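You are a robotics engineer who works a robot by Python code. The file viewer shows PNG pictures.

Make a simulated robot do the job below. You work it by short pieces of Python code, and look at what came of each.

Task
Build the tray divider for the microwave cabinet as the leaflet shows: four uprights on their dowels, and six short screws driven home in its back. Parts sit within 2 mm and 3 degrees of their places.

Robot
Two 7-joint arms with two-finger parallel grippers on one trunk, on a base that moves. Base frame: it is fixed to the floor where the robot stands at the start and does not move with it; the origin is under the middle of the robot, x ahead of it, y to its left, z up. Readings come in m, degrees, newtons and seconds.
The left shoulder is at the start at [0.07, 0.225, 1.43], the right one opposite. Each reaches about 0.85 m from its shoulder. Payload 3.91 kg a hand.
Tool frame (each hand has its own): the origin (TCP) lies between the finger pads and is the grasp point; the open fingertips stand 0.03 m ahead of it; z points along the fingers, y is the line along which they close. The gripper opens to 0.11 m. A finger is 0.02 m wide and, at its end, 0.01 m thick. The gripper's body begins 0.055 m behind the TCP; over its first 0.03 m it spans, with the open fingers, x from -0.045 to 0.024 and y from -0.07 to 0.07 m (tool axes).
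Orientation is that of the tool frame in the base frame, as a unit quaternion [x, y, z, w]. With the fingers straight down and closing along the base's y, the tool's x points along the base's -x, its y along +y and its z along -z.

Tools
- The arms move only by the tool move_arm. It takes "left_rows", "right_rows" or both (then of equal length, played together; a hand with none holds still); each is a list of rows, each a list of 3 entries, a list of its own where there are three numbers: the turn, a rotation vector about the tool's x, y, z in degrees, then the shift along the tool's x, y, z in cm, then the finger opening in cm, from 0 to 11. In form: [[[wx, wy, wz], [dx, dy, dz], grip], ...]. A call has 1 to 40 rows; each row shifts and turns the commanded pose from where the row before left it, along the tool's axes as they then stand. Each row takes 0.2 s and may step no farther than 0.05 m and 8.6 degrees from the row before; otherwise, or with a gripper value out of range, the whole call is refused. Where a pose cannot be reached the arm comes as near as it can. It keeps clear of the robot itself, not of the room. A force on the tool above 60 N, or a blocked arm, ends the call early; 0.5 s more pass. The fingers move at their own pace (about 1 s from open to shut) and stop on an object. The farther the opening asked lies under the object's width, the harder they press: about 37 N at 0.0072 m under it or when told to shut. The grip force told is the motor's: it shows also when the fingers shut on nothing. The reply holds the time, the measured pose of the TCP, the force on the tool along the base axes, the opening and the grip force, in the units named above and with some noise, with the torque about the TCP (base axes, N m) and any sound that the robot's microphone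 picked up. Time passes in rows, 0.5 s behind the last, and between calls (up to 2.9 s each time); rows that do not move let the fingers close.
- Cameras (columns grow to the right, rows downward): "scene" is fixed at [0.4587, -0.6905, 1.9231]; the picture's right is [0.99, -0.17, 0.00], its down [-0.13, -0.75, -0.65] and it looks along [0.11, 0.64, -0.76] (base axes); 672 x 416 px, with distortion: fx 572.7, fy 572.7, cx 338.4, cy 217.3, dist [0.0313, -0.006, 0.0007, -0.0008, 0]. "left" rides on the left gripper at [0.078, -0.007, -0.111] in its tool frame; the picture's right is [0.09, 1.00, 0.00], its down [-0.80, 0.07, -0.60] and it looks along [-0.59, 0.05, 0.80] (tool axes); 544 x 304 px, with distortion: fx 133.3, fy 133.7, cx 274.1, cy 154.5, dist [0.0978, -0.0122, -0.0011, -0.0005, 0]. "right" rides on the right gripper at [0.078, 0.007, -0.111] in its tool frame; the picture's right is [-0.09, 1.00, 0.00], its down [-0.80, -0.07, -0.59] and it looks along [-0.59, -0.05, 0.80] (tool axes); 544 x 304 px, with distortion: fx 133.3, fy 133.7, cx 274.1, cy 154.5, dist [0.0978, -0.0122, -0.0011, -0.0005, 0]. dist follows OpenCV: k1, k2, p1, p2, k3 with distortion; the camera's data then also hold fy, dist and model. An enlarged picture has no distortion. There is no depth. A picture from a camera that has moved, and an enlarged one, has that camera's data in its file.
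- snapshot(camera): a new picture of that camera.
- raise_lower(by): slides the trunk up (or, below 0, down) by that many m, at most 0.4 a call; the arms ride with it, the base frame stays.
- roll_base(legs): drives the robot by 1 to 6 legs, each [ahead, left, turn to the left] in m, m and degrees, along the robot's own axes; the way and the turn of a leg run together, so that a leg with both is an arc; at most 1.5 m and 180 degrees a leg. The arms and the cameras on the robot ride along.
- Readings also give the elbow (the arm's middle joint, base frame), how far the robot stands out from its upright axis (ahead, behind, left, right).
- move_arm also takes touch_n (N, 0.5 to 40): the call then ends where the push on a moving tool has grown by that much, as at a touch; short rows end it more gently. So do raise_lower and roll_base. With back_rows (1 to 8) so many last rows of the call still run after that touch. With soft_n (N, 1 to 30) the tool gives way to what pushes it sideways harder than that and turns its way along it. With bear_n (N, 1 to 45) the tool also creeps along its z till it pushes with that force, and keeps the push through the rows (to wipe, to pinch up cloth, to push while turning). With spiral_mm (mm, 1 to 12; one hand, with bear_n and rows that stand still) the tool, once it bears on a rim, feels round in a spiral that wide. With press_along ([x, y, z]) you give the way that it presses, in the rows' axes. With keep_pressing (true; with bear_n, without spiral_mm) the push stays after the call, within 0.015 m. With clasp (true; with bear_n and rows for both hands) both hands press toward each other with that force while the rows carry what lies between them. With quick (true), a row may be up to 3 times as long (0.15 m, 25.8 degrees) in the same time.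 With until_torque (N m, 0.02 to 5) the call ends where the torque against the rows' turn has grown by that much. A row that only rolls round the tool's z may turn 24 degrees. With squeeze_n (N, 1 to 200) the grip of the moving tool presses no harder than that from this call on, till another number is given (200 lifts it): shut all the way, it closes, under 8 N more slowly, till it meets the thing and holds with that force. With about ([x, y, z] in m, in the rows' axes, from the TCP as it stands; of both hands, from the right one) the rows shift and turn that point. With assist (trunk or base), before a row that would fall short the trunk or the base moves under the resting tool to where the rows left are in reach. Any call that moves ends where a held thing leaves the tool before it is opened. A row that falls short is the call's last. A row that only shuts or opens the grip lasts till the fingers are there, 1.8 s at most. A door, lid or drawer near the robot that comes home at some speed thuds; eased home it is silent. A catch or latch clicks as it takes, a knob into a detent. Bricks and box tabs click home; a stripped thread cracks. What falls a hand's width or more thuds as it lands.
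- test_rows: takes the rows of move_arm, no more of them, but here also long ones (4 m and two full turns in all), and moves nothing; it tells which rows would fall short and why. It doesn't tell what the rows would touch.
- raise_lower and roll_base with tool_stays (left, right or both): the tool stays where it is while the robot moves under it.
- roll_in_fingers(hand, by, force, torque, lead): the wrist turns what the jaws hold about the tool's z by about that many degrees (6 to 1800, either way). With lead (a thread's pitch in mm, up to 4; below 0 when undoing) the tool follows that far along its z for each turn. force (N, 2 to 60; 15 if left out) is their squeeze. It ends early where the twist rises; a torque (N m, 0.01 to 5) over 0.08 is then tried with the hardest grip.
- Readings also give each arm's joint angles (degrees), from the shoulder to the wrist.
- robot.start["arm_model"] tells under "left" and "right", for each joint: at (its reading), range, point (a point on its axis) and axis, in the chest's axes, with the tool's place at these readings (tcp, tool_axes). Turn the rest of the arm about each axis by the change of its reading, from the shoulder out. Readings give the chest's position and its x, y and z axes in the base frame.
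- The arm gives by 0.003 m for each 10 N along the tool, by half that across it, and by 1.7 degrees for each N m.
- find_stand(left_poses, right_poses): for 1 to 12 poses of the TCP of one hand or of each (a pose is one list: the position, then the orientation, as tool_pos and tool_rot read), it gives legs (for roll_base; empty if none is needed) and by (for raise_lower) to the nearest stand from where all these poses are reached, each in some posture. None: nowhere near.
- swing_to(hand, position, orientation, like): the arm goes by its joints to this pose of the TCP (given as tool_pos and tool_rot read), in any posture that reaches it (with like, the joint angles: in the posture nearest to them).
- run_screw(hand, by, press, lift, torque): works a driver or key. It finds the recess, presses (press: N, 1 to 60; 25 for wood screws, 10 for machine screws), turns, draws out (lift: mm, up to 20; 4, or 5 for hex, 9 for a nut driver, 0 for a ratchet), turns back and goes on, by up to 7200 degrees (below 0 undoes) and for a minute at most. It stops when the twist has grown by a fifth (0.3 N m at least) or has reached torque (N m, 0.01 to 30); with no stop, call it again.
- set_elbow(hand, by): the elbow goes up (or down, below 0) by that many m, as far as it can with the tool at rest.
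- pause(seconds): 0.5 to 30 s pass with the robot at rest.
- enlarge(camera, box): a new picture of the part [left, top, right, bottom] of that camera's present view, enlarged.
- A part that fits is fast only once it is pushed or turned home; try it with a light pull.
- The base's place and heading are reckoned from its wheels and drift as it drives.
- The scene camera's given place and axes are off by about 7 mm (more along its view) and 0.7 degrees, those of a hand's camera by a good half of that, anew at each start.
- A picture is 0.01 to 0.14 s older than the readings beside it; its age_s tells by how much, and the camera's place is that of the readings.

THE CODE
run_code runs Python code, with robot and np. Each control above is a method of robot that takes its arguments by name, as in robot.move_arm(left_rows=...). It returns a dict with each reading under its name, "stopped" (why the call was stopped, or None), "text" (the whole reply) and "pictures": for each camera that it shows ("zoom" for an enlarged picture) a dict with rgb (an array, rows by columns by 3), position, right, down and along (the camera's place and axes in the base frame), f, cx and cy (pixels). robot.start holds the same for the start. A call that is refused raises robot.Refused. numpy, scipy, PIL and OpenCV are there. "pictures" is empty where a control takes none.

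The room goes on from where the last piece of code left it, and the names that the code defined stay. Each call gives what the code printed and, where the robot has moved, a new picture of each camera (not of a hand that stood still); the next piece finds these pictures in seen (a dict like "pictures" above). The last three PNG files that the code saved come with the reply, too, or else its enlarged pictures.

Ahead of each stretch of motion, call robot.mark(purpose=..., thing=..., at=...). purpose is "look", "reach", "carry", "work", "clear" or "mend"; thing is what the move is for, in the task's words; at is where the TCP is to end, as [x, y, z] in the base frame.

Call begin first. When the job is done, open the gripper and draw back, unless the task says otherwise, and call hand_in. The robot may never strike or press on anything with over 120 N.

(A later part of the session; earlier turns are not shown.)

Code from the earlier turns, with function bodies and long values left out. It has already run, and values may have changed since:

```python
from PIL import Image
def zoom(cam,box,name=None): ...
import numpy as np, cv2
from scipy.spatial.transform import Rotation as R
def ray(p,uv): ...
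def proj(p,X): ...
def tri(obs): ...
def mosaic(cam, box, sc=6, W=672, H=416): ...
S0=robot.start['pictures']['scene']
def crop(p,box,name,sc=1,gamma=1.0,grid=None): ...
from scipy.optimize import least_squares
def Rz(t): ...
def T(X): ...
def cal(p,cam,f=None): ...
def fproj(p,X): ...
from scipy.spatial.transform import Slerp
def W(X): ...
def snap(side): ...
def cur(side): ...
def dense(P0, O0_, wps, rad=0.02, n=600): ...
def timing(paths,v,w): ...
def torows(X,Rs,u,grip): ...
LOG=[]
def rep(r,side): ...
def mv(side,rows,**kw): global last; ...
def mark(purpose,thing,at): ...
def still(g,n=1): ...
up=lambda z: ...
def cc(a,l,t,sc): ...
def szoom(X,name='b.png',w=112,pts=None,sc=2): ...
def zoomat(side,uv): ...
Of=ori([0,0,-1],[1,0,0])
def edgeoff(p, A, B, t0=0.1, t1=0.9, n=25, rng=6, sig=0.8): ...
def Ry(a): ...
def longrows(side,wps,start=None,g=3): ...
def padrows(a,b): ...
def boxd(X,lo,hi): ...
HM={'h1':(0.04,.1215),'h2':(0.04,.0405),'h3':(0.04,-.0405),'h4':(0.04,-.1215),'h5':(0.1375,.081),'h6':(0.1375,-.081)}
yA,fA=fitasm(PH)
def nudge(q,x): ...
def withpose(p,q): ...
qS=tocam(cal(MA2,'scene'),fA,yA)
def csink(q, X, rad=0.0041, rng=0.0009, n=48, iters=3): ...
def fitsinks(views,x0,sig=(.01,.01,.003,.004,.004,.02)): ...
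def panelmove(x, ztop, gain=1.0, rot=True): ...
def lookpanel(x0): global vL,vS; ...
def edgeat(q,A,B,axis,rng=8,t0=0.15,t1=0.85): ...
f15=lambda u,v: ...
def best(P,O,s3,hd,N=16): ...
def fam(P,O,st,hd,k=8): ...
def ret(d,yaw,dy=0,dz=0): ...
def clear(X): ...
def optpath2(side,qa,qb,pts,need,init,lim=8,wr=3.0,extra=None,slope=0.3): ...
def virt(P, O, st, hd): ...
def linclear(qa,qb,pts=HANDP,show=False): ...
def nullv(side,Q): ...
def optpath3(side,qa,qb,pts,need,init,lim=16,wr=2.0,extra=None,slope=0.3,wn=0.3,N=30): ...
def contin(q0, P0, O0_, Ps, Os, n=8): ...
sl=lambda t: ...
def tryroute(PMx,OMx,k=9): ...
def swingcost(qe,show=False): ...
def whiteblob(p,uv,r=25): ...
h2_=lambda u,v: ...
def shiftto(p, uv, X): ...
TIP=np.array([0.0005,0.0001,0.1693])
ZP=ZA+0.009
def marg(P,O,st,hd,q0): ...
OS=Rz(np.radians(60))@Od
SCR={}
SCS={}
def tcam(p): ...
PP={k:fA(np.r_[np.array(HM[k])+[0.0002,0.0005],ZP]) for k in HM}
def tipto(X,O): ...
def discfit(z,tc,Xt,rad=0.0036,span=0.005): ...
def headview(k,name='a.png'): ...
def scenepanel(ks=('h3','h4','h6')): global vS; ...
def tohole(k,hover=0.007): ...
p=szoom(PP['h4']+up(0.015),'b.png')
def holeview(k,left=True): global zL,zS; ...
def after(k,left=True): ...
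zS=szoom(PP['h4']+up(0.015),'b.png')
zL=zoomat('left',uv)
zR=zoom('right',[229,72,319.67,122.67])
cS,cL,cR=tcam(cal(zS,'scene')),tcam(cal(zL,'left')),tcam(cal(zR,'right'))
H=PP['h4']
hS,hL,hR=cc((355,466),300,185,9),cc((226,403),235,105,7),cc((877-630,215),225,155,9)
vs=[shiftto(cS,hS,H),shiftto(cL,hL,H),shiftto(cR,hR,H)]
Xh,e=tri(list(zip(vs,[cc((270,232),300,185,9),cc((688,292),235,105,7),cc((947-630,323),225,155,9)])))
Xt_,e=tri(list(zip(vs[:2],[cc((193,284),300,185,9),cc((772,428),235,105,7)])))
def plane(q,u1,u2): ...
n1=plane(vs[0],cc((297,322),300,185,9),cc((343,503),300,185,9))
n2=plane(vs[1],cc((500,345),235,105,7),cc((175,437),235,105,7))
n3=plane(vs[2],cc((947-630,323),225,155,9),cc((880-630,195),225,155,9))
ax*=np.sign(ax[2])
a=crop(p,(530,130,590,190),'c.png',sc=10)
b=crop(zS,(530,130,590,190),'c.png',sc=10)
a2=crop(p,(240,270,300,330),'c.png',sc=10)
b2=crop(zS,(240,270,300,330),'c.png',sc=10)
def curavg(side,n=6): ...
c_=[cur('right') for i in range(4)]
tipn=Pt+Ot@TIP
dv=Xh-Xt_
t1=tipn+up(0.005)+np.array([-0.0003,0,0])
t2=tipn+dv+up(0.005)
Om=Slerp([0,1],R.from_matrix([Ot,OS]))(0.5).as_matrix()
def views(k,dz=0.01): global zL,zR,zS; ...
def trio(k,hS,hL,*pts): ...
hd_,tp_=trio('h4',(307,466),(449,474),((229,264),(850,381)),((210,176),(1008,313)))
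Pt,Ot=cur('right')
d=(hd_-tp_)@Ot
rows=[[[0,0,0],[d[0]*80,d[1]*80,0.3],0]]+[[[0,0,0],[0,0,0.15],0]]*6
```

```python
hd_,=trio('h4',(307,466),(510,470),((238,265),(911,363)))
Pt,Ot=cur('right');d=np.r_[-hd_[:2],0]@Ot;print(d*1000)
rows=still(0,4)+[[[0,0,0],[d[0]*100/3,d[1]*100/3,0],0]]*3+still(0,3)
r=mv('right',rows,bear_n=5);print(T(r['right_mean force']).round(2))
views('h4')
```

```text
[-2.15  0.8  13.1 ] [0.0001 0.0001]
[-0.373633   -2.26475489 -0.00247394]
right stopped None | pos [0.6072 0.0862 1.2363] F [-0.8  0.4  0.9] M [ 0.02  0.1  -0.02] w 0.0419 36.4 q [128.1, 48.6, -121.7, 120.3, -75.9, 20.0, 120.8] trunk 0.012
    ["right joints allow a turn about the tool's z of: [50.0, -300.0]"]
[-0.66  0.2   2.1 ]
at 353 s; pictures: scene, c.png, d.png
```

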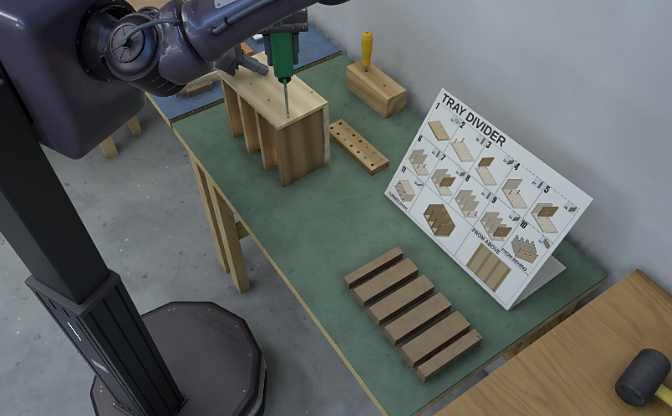

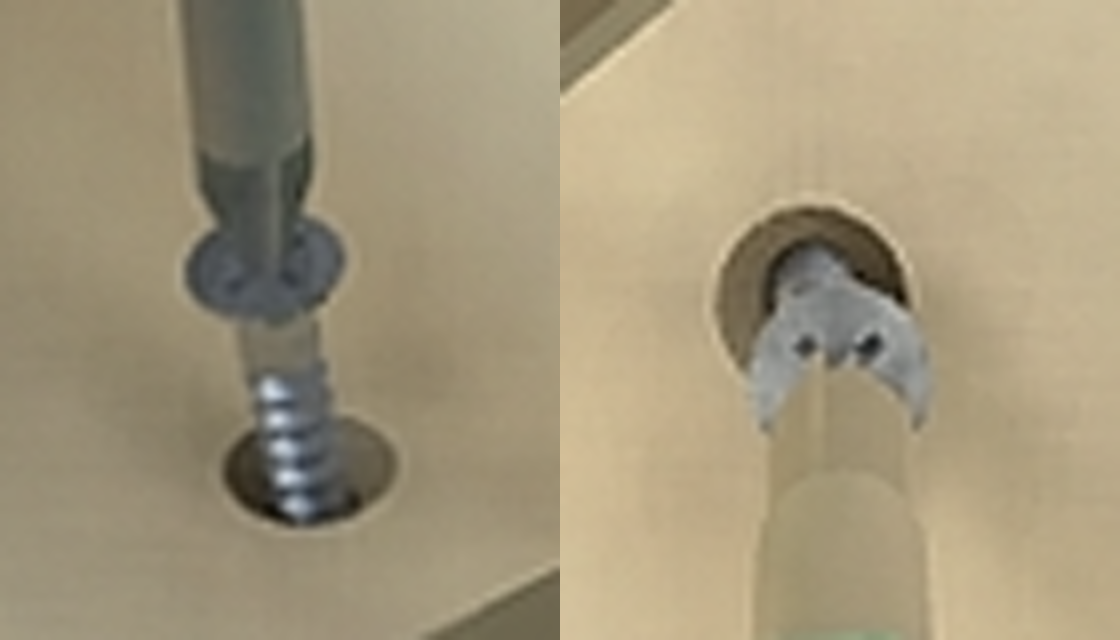

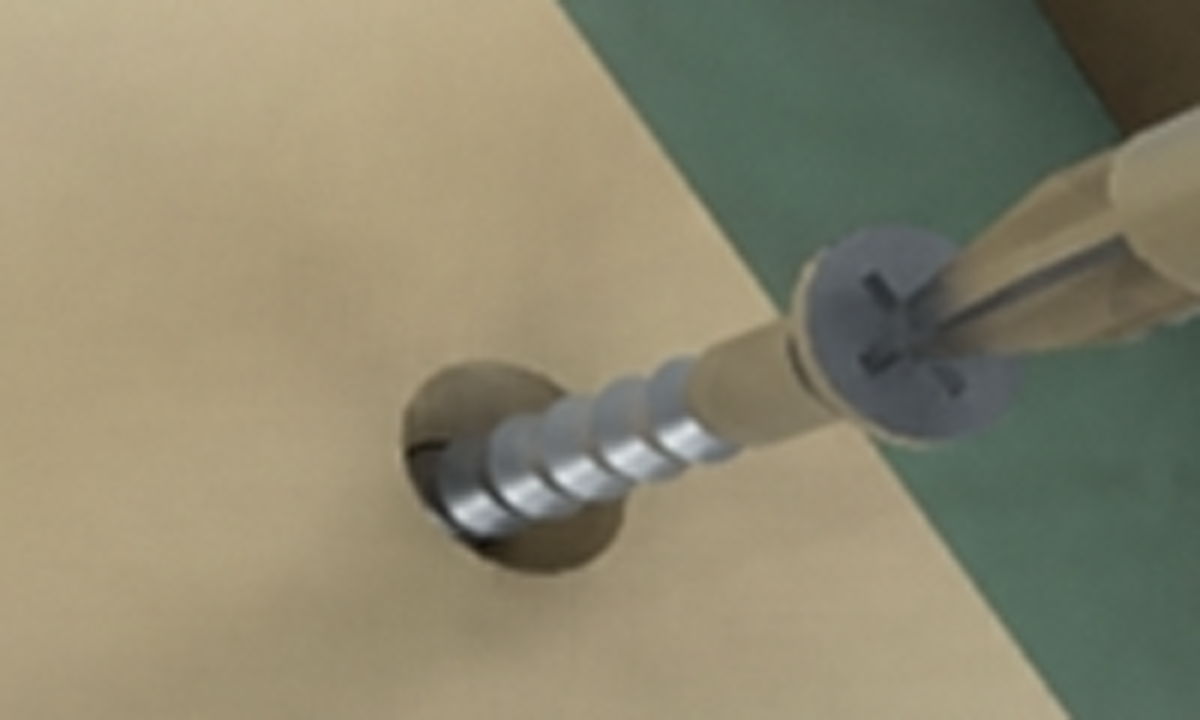

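```python
hd_,=trio('h4',(310,466),(513,467),((265,268),(911,335)))
Pt,Ot=cur('right');d=np.r_[-hd_[:2],0]@Ot;print(d*1000)
z0=r['right_tool_pos'][2]
mark('work','screw',Pt-up(0.012))
r=mv('right',[[[0,0,0],[d[0]*100/2,d[1]*100/2,0],0]]*2+still(0,4),bear_n=13);print(T(r['right_mean force']).round(2),z0-r['right_tool_pos'][2]);print(r['text'][-300:])
views('h4')
```

```text
[-1.33  0.05 12.97] [0.0001 0.0001]
[-0.61373181 -1.17841328 -0.00084379]
right stopped None | pos [0.6085 0.0869 1.2339] F [-1.3 -0.1  8.3] M [-0.05  0.13  0.08] w 0.0419 36.8 q [127.5, 48.2, -121.9, 119.7, -75.7, 19.6, 120.6] trunk 0.012
    ["right joints allow a turn about the tool's z of: [50.0, -300.0]"]
[-0.6  -0.43  7.65] 0.0023999999999999577
turn about the tool's z of: [50.0, -300.0]
trunk travel left (down, up): [-0.928, 0.012]
robot x, y, heading: [0.0813, 0.1602, 49.1]
stands out: [0.536, 0.265, 0.339, 0.513]
chest position: [0.083, 0.16, 1.4334]
chest axes: [[0.6555, 0.7552, -0.0011], [-0.7552, 0.6555, 0.0004], [0.001, 0.0006, 1.0]]
at 356 s; pictures: scene, right, c.png, d.png
```

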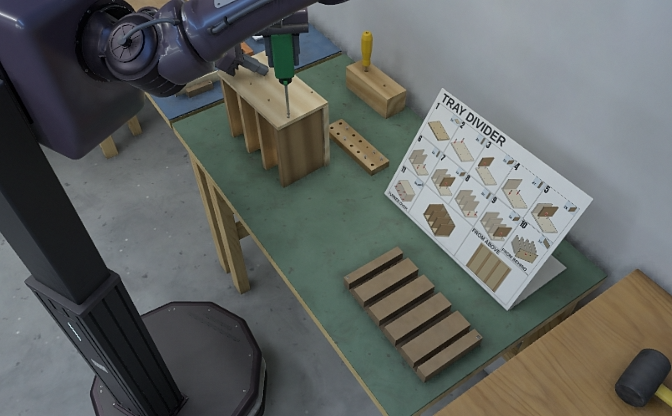

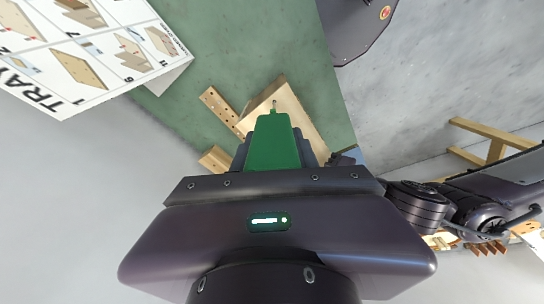

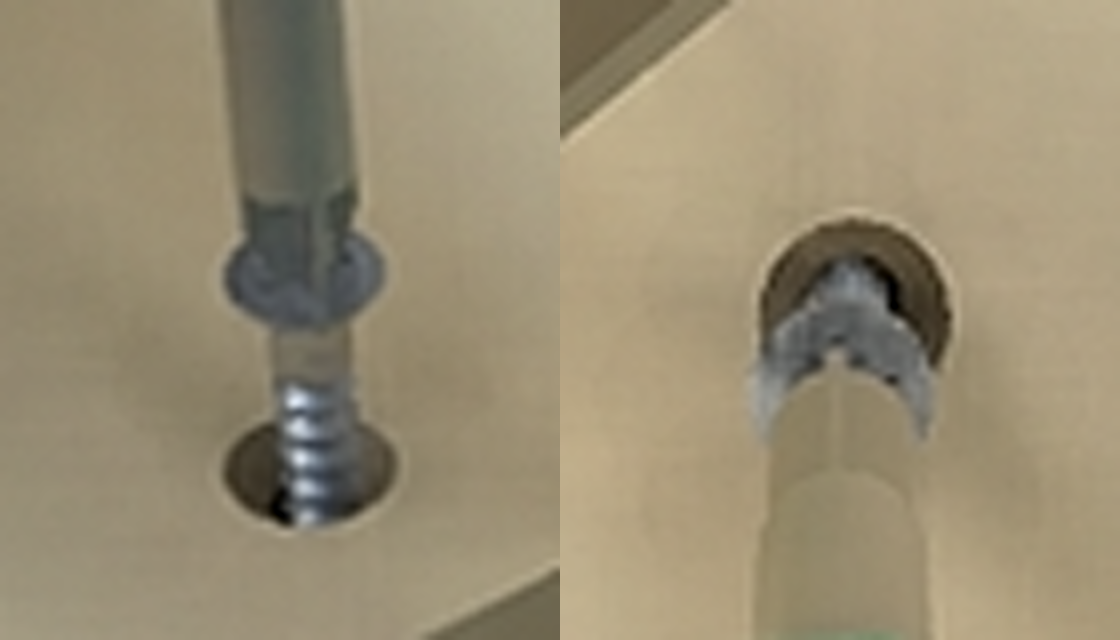

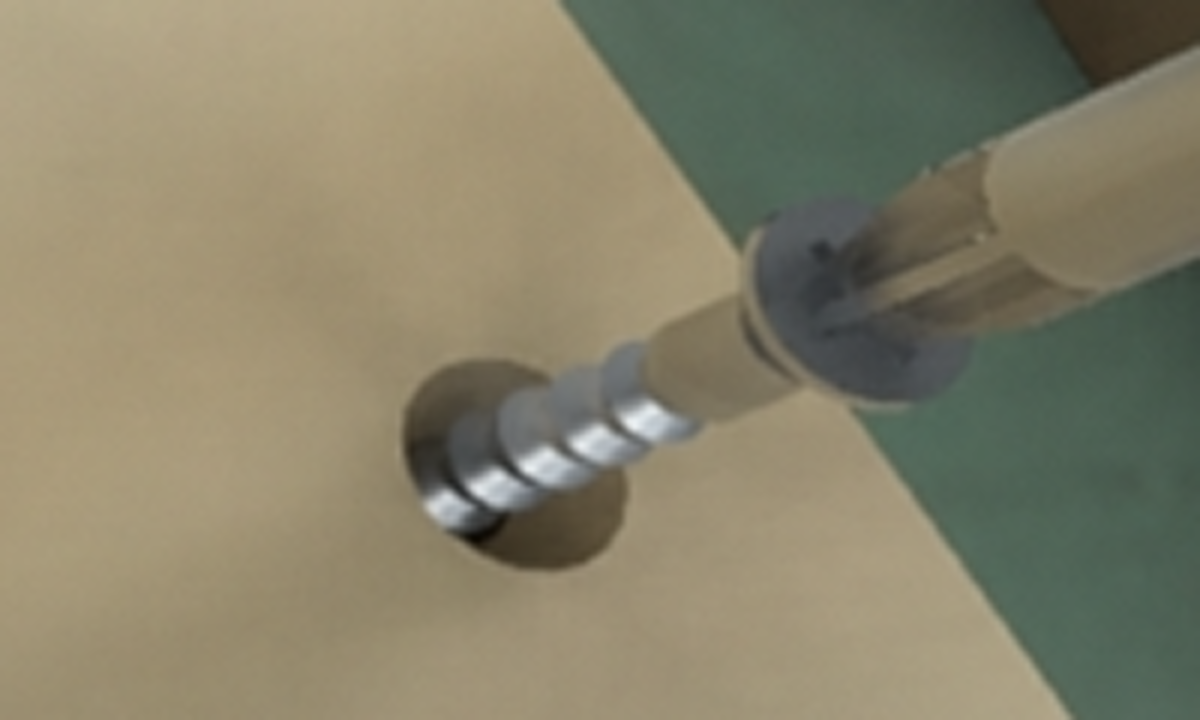

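```python
z0=r['right_tool_pos'][2];t0=r['time']
r=mv('right',still(0,4),bear_n=22);print(T(r['right_mean force']).round(2),z0-r['right_tool_pos'][2],r['time']-t0)
views('h4')
def panelcheck(ks=('h2','h3','h6')):
    z_=szoom(PP['h4']+up(0.015),'b.png');q=withpose(cal(z_,'scene'),qS)
    for k in ks:
        X,rad,uv,n=csink(q,np.r_[HM[k],0.0098]);print(k,((X-np.r_[HM[k],0])[:2]*1000).round(2),uv.round(1),end=' | ')
    print();return z_
z_=panelcheck()
```

```text
right stopped None | pos [0.6079 0.0879 1.2311] F [-1.4 -0.3 14.5] M [-0.16  0.14  0.22] w 0.0419 37.3 q [126.9, 47.8, -121.9, 119.5, -75.6, 19.1, 120.6] trunk 0.012
    ["right joints allow a turn about the tool's z of: [50.0, -300.0]"]
[-0.69 -0.88 14.54] 0.0027999999999999137 5.0
h2 [-0.46 -0.03] [112.3  33.8] | h3 [0.05 0.09] [222.6 132. ] | h6 [0.05 0.74] [479.5  85.5] |
at 362 s; pictures: scene, right, c.png, d.png, b.png
```

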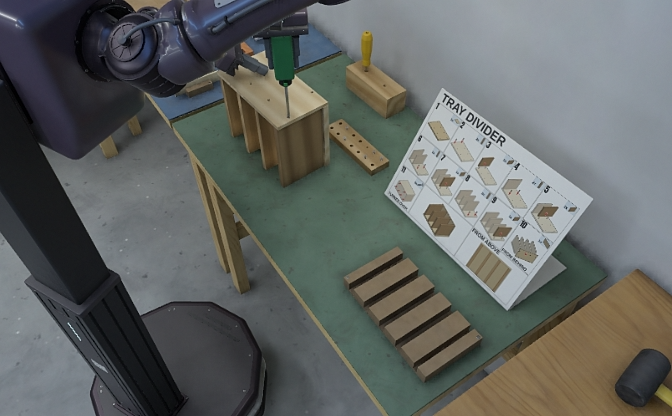

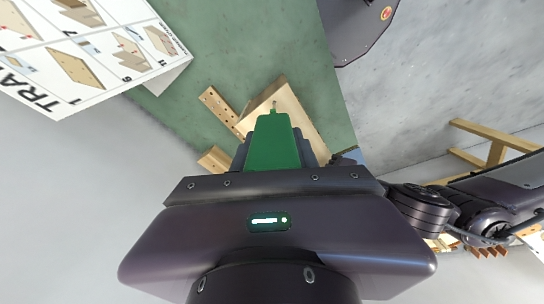

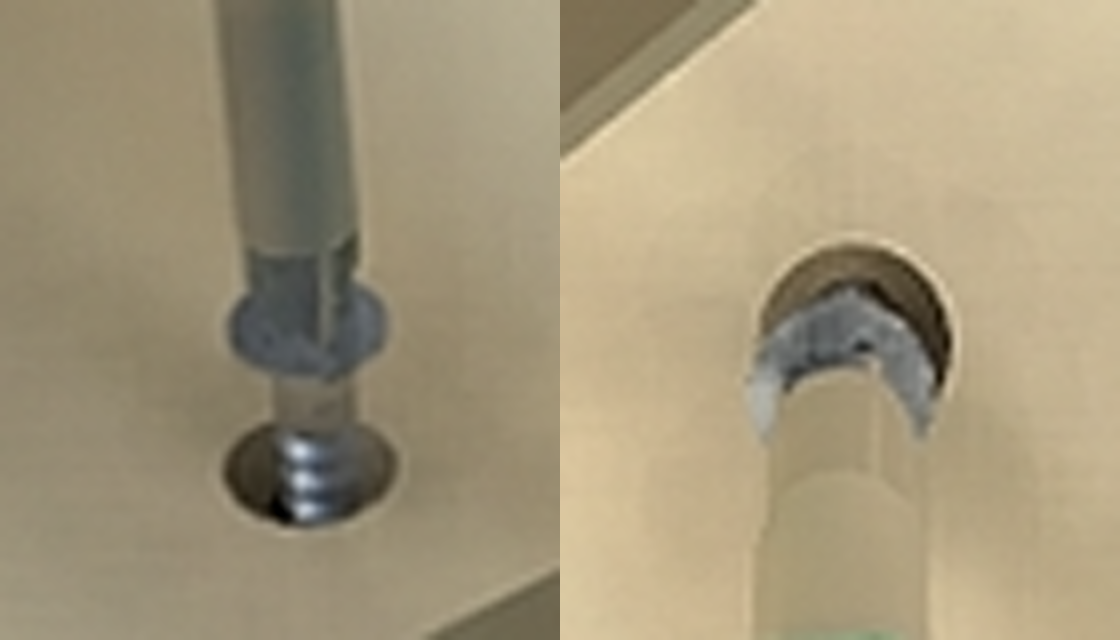

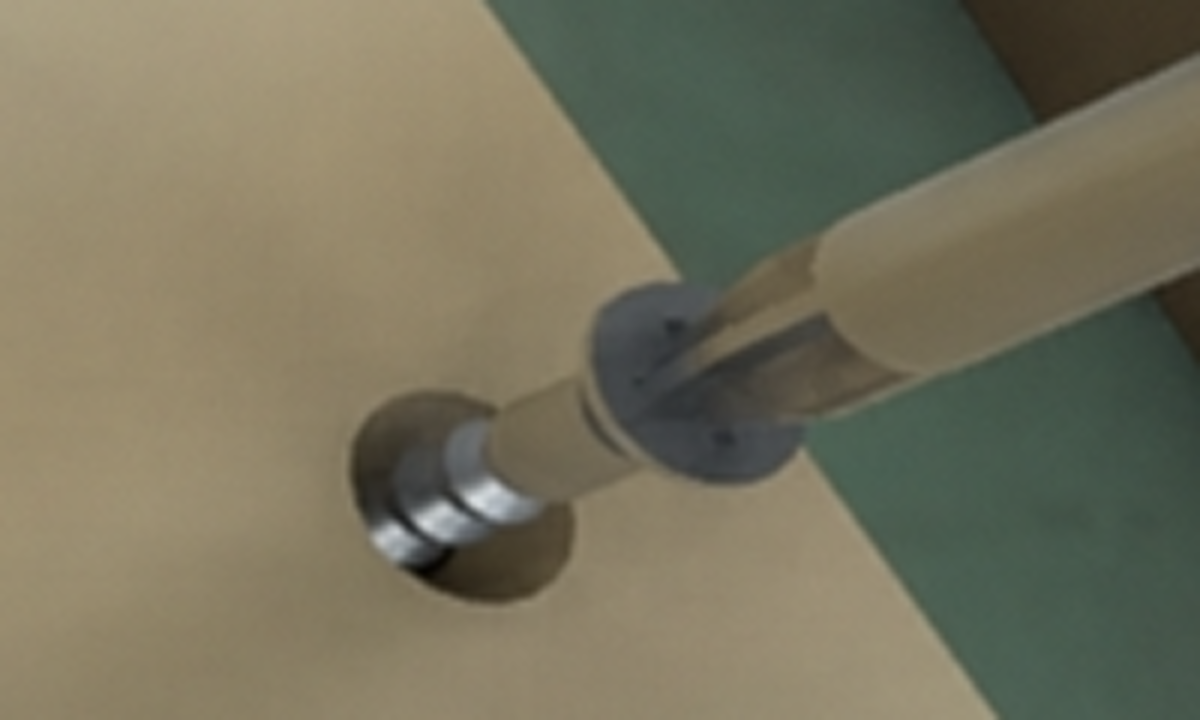

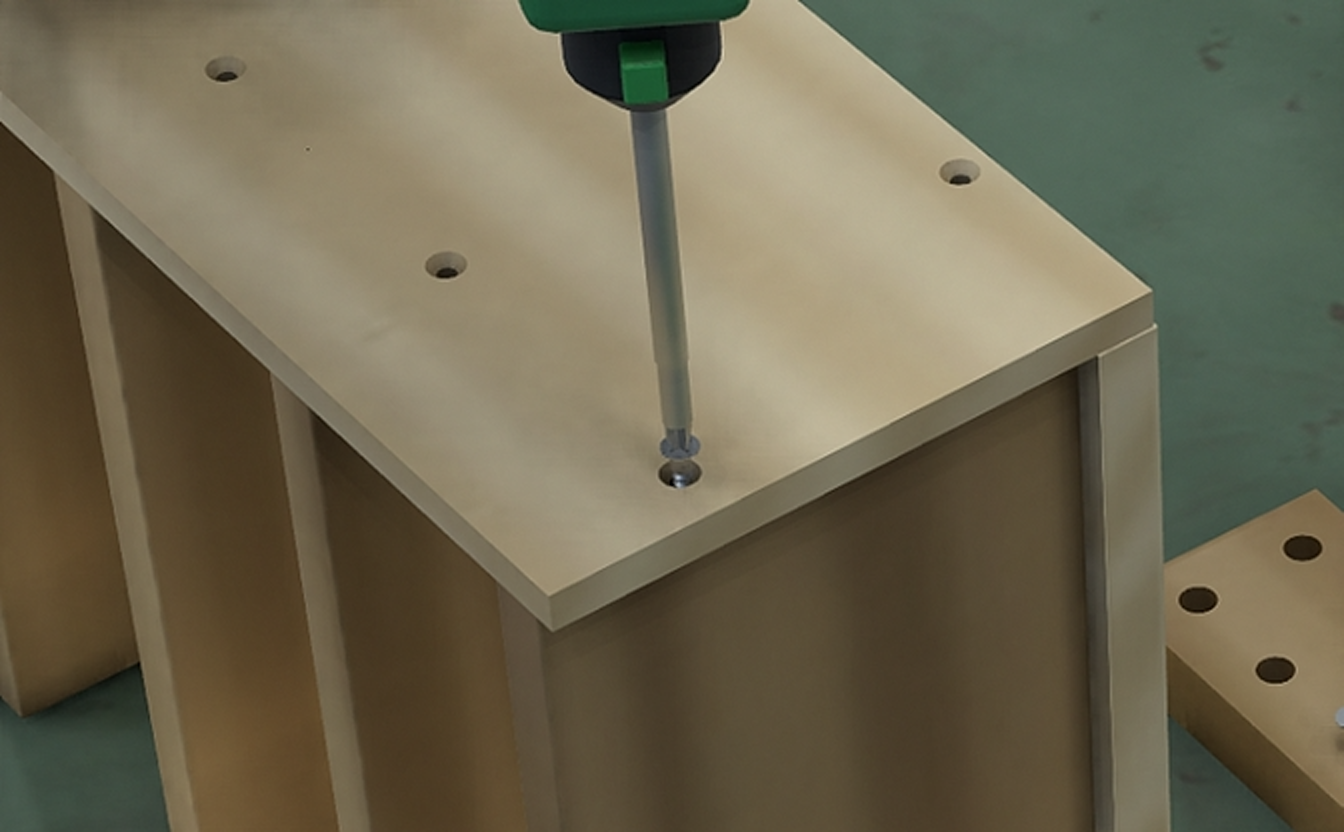

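```python
r=robot.pause(seconds=0.5);rep(r,'right');F=T(r['right_mean force']) if 'right_mean force' in r else T(r['right_wrist_force']);print(F)
Pt,Ot=cur('right');d=np.array([-0.001,-0.0008,0])@Ot
lift=(F[2]+3)/3.0*0.001+0.0035+0.004
r=mv('right',[[[0,0,0],[d[0]*100,d[1]*100,-lift*50],0],[[0,0,0],[0,0,-lift*50],0]]+still(0,2))
views('h4',0.006)
```

```text
right stopped None | pos [0.6073 0.0863 1.2276] F [0.  0.1 9.2] M [-0.12  0.09  0.21] w 0.0419 36.9 q [126.7, 48.0, -122.1, 119.8, -75.3, 18.8, 120.7] trunk 0.012
[ 0.304307   -0.57436683  8.91      ]
right stopped None | pos [0.6075 0.0852 1.2344] F [-0.2  0.5 -3.9] M [-0.01  0.02 -0.02] w 0.0419 36.7 q [127.6, 48.5, -121.4, 120.3, -76.2, 19.5, 121.2] trunk 0.012
    ["right joints allow a turn about the tool's z of: [50.0, -300.0]"]
at 367 s; pictures: scene, right, c.png, d.png
```

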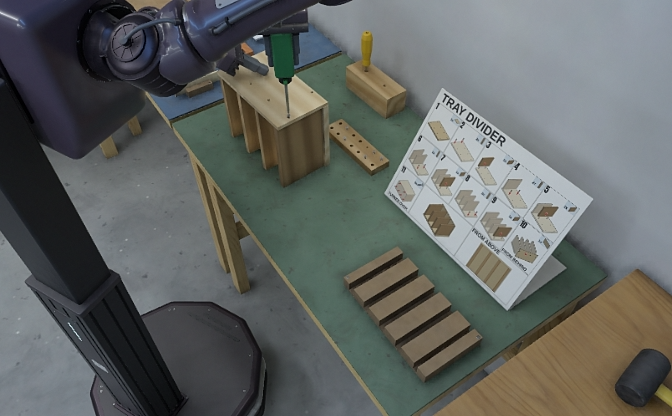

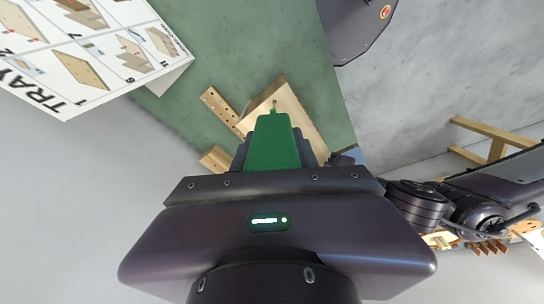

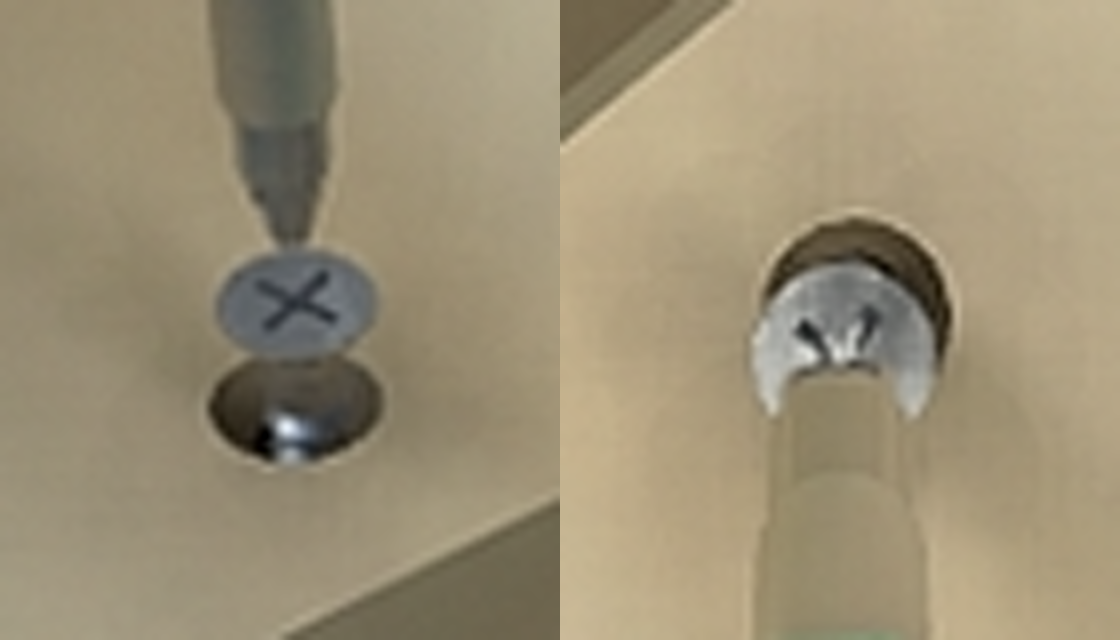

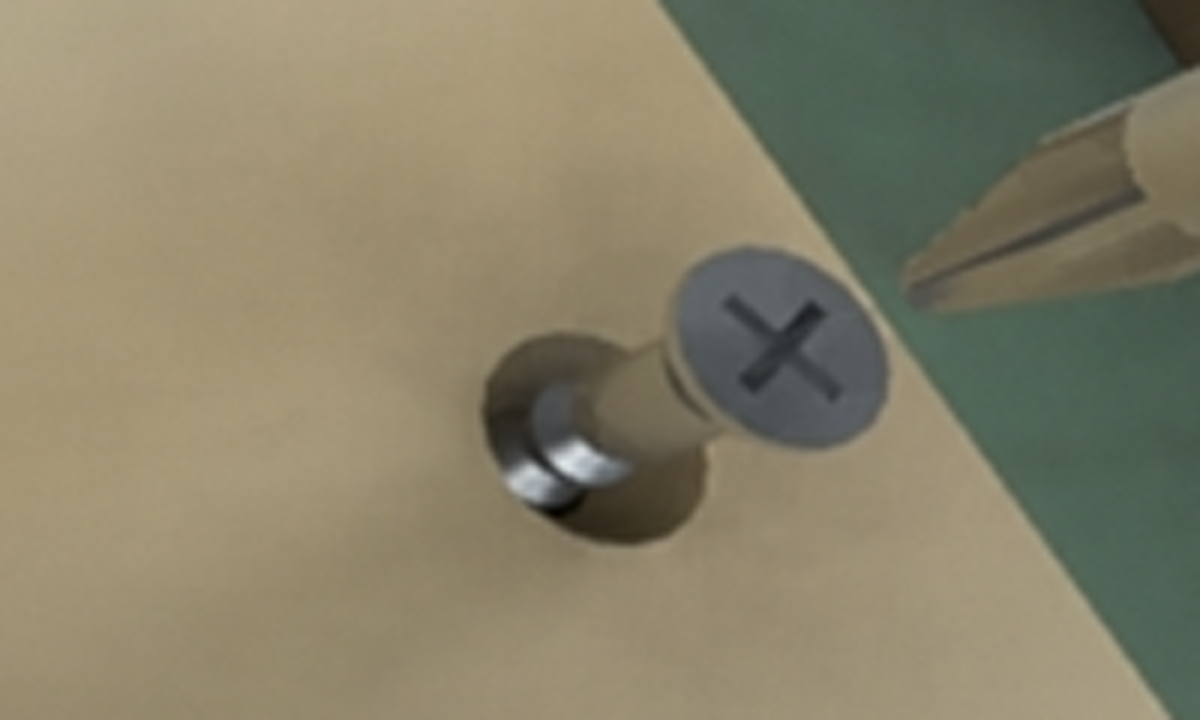

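```python
t0=r['time']
r=robot.run_screw(hand='right',by=7200,press=25,lift=6);last=r;LOG.append(r);rep(r,'right');print(r['time']-t0,r['text'][-200:])
Pt,Ot=cur('right');print(Pt,np.degrees(R.from_matrix(Ot@OS.T).as_rotvec()).round(2))
views('h4',0.004);z_=panelcheck()
```

```text
right stopped the driver has come to a stand: the screw is home, or wants a harder push | pos [0.6078 0.0843 1.2233] F [ 0.9  1.1 -3.4] M [ 0.15 -0.1  -0.02] w 0.0419 36.3 q [125.3, 49.6, -120.9, 120.2, -75.7, 17.7, 118.9] trunk 0.012
    ['turned: 0.0', 'stopped: the driver has come to a stand: the screw is home, or wants a harder push']
25.5  0.161, 1.4337]
chest axes: [[0.6554, 0.7553, -0.0024], [-0.7553, 0.6554, 0.0007], [0.0021, 0.0014, 1.0]]
turned: 0.0
stopped: the driver has come to a stand: the screw is home, or wants a harder push
[0.60887362 0.08399523 1.22441499] [0.6  0.22 1.8 ]
h2 [-0.46 -0.09] [112.4  33.9] | h3 [0.07 0.06] [222.7 132. ] | h6 [0.02 0.62] [479.6  85.6] |
at 393 s; pictures: scene, right, c.png, d.png, b.png
```

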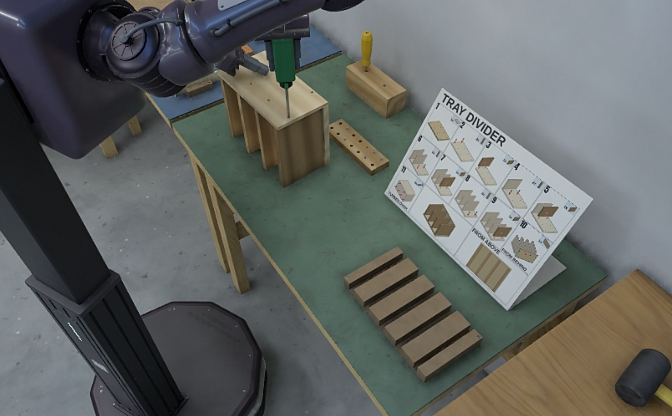

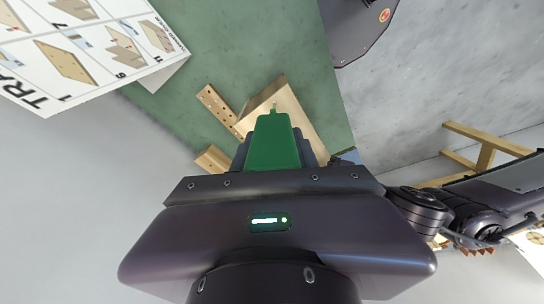

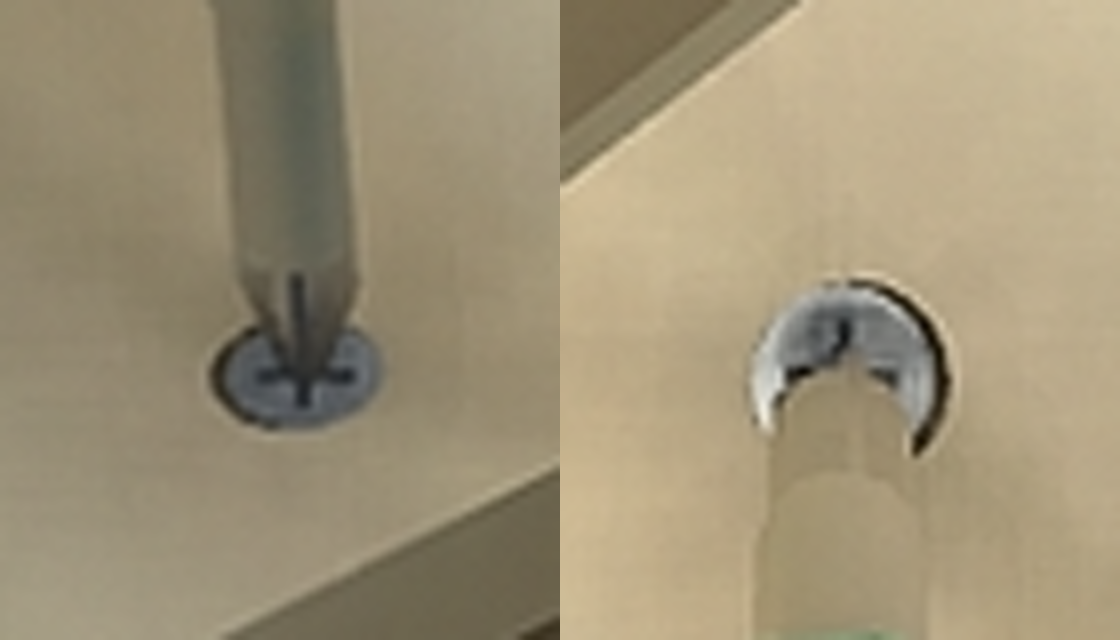

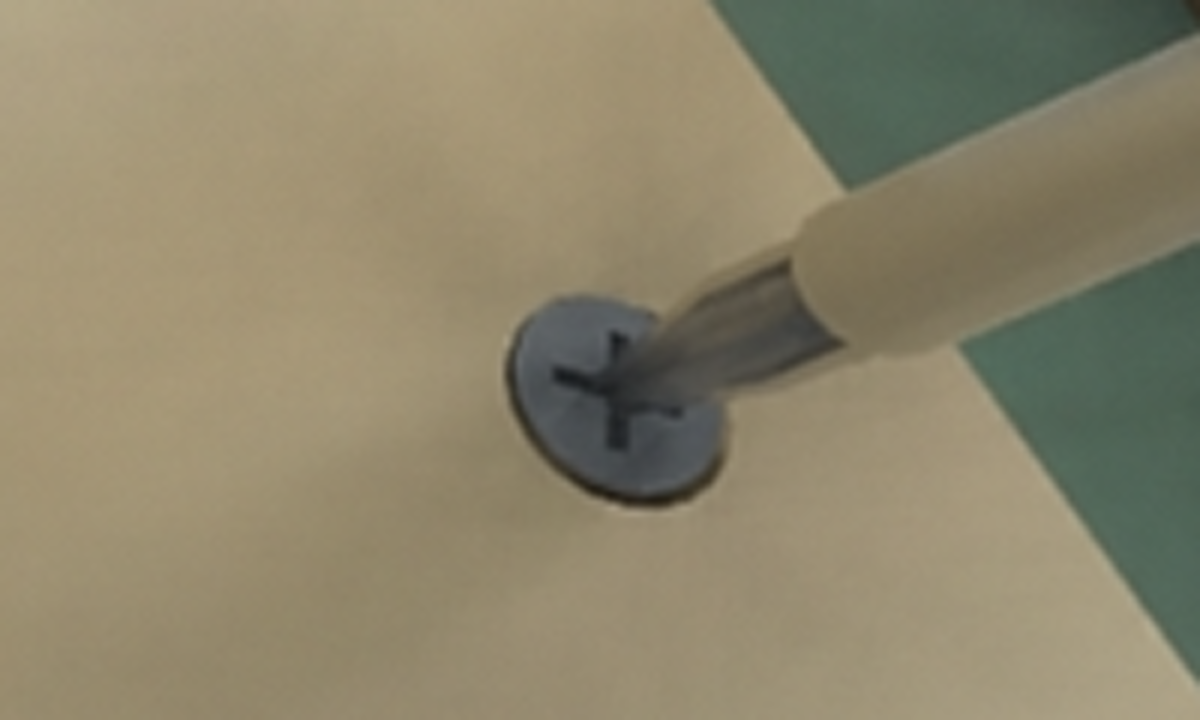

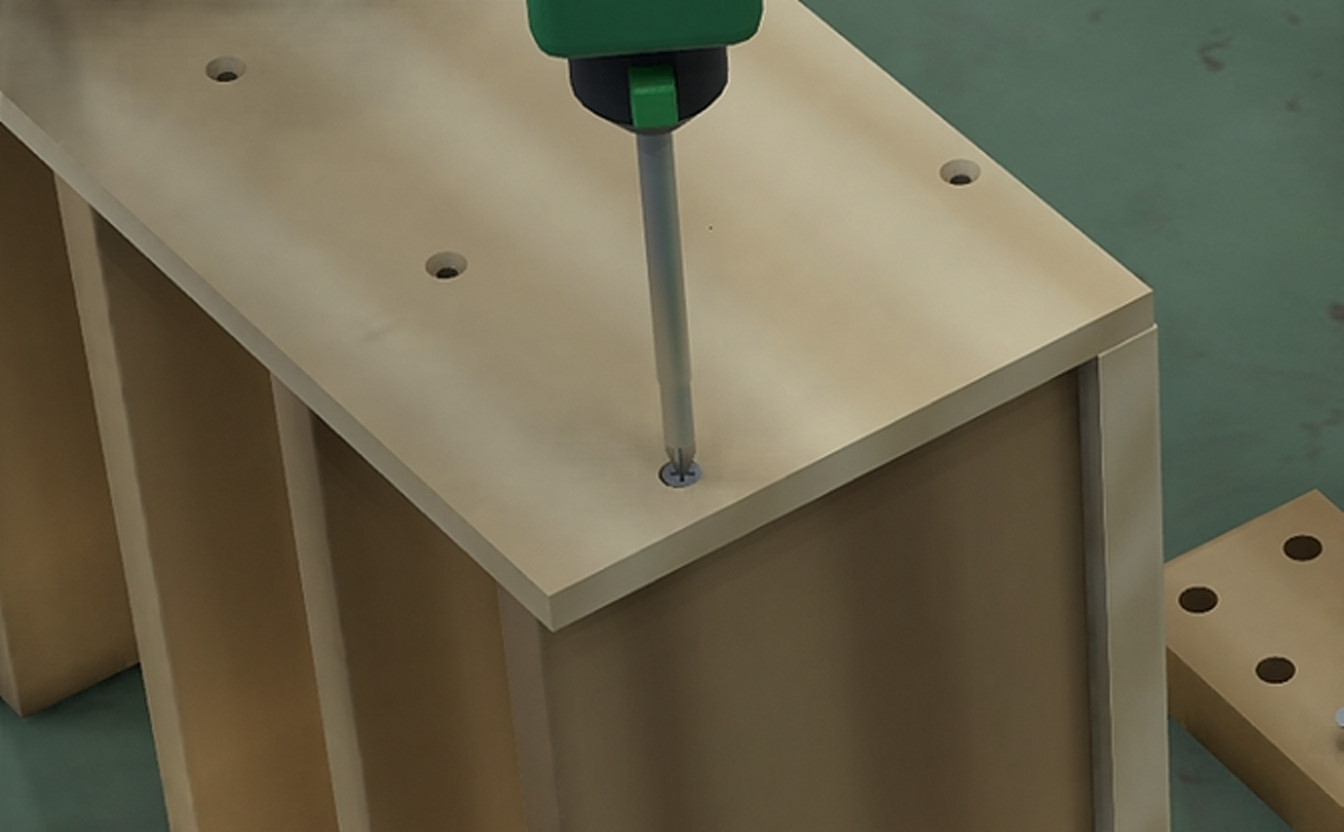

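```python
def edgeline(q,A,B,axis,rng=5,t0=0.1,t1=0.9,n=14):
    # offset (mm) of the edge A-B along the given axis that explains the seen edge; at both ends
    A=np.array(A,float);B=np.array(B,float);o,nr=edgeoff(q,A,B,t0,t1,n=n,rng=rng)
    if len(o)<4: return None
    e=np.zeros(3);e[axis]=0.001;out=[]
    for t,uv,s in o:
        X=A+t*(B-A);g=(fproj(q,(X+e)[None])[0]-fproj(q,X[None])[0])@nr;out.append((t,s/g))
    out=np.array(out);so=least_squares(lambda c:c[0]+c[1]*out[:,0]-out[:,1],[0,0],loss='soft_l1',f_scale=0.1)
    return np.array([so.x[0]+so.x[1]*t0,so.x[0]+so.x[1]*t1]).round(2)
now=withpose(cal(mosaic('scene',[210,45,345,195]),'scene'),qS);Image.fromarray(now['rgb']).save('m.png')
for nm,q in (('245 s',qS),('now',now)):
    print(nm)
    for i,y in enumerate((.1215,.0405,-.0405,-.1215)):
        print('  U%d near-left edge'%(i+1),edgeline(q,(0,y+.0075,-0.03),(0,y+.0075,-0.19),0))
    print('  base right-far edge',edgeline(q,(0.145,-.135,-0.01),(0.145,-.135,-0.19),0),'U4 bottom',edgeline(q,(0.01,-.129,-0.2),(0.12,-.129,-0.2),1))
    if nm!='now': print('  base far top',edgeline(q,(0.145,.06,0),(0.145,-.13,0),0),'U tops',[edgeline(q,(0.01,y+.0075,0),(0.12,y+.0075,0),1) for y in (.1215,.0405,-.0405,-.1215)])
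zt=0.009
print('panel near top',edgeline(now,(0,.13,zt),(0,-.13,zt),0,8),'near bottom',edgeline(now,(0,.13,0),(0,-.13,0),0,8),'far',edgeline(now,(0.145,.0,zt),(0.145,-.13,zt),0,8),'right',edgeline(now,(0,-.135,zt),(0.145,-.135,zt),1,8))
crop(now,(30,140,130,230),'c.png',sc=8)
```

```text
245 s
  U1 near-left edge [0.6  0.36]
  U2 near-left edge [0.73 0.59]
  U3 near-left edge [0.46 0.29]
  U4 near-left edge [0.45 0.23]
  base right-far edge [-0.29 -0.46] U4 bottom [1.05 0.76]
  base far top [0.24 0.09] U tops [array([ 0.23, -0.2 ]), array([ 0.28, -0.11]), array([0.39, 0.05]), array([0.43, 0.16])]
now
  U1 near-left edge [0.57 0.46]
  U2 near-left edge [1.07 0.98]
  U3 near-left edge [1.65 1.55]
  U4 near-left edge [1.71 1.52]
  base right-far edge [1.03 0.94] U4 bottom [1.06 1.31]
panel near top [-0.36  1.15] near bottom [-0.49  1.14] far [0.33 1.09] right [0.91 1.39]
at 393 s; pictures: m.png, c.png
```

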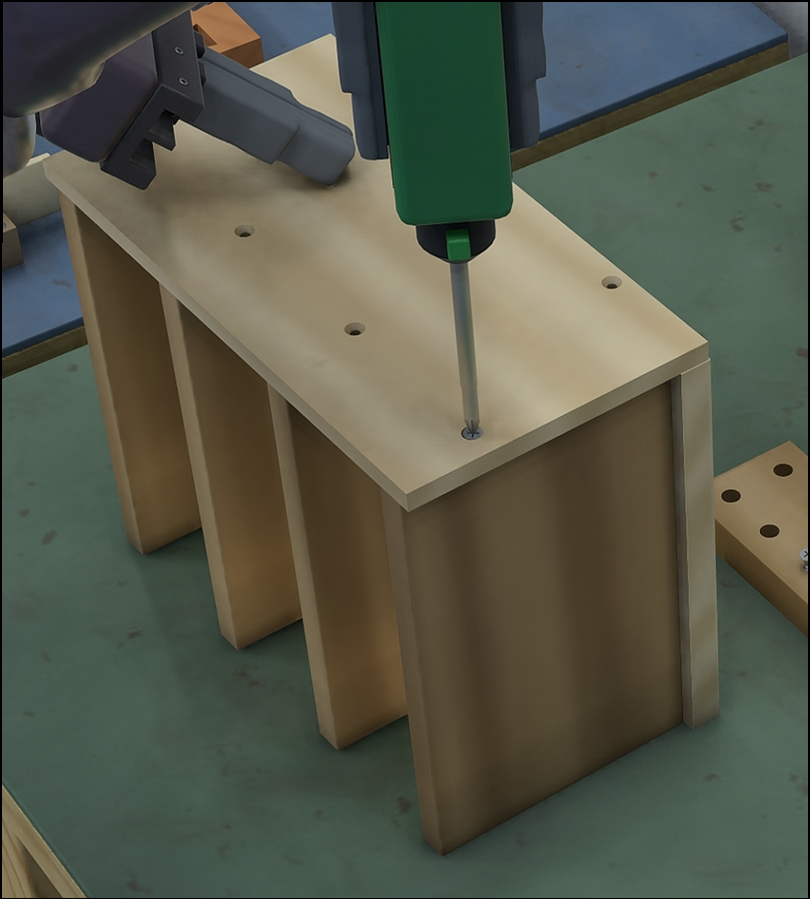

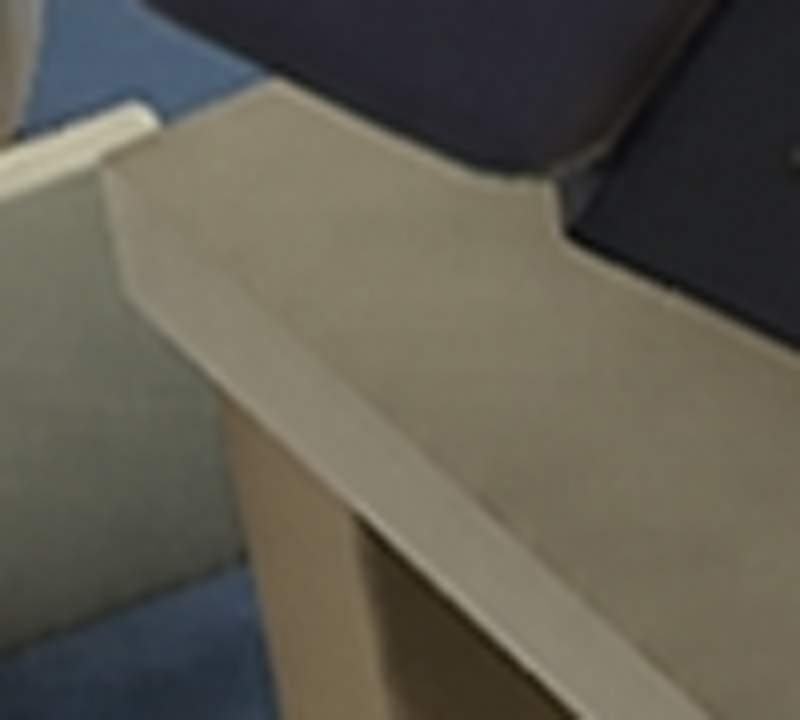

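```python
# the carcass as it stands now
fA0,yA0=fA,yA
dth=np.radians(0.30)
fA=lambda X:fA0(Rz(dth)@np.array(X,float)+np.array([0.0007,0.0002,0]));yA=yA0+dth;AO=fA([0,0,0])
PP={k:fA(np.r_[HM[k],ZP]) for k in HM}
OFFS=np.array([-0.0018,0.001,0])
def toscrew(k,hover=0.006):
    Pt,Ot=cur('right');Ps=tipto(SCR[k]+OFFS+up(hover),OS);d=Ps-Pt;d[2]=0
    P1=Pt+up(0.022);P2=Pt+d*(0.755-Pt[0])/d[0];P2[2]=1.255;P3=Ps+up(0.05)
    pa=dense(Pt,Ot,[(P1,Ot,0.01),(P2,OS,0.04),(P3,OS,0.03),(Ps,OS)])
    Xt=pa[0]+pa[1].apply(TIP);print('tip clearance',boxd((Xt-AO)@Rz(yA),(0,-0.135,0.8),(0.145,0.135,ZP))[60:].min().round(4))
    return [[[0,0,0],[0,0,-0.4],0]]+torows(*dense(Pt+up(0.004),Ot,[(P1,Ot,0.01),(P2,OS,0.04),(P3,OS,0.03),(Ps,OS)]),timing([pa],0.035,8),0)+still(0,2),Ps
rr,Ps=toscrew('sF1')
OLP=Rz(np.radians(-5))@Ry(-52)@Of
PPR=fA([0.018,0.0,ZP])+np.array([0.0015,-0.002,0]);PLh=PPR-OLP[:,2]*0.03+up(0.0095+0.010)
PL,OL=cur('left');paL=dense(PL,OL,[(PL+up(0.02),OL,0.01),(PLh+up(0.006),OLP,0.01),(PLh,OLP)])
rl=still(0,2)+torows(*paL,timing([paL],0.018,5),0);rl,rr=padrows(rl,rr)
t=robot.test_rows(left_rows=rl,right_rows=rr)['text'];print(len(rr),t)
if t.startswith('every'):
    mark('reach','screw',Ps);r=robot.move_arm(left_rows=rl,right_rows=rr);last=r;rep(r,'left');rep(r,'right')
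    X,Pt,Ot=headview('sF1');p=szoom(SCS['sF1']+up(0.01),'b.png')
```

```text
tip clearance 0.0224
16 every row is in reach
left stopped None | pos [0.5579 0.2085 1.0862] F [0.4 0.3 2.4] M [ 0.02 -0.04 -0.03] w 0.0 28.2 q [24.1, 24.9, -77.1, 115.4, 24.5, -62.3, -149.1] trunk 0.012
    ["left joints allow a turn about the tool's z of: [170.0, -130.0]", "right joints allow a turn about the tool's z of: [100.0, -270.0]"]
right stopped None | pos [0.8146 0.1445 1.0501] F [ 0.7 -0.7 -3.2] M [-0.05  0.    0.  ] w 0.0419 37.4 q [91.3, 17.6, -127.2, 48.0, -62.2, 24.4, 90.0] trunk 0.012
    ["left joints allow a turn about the tool's z of: [170.0, -130.0]", "right joints allow a turn about the tool's z of: [100.0, -270.0]"]
sF1 head minus tip, mm [-1.   -2.75  3.6 ] score 1.25 expected [-2.7 -5.   3.6]
at 397 s; pictures: scene, right, left, a.png, b.png
```

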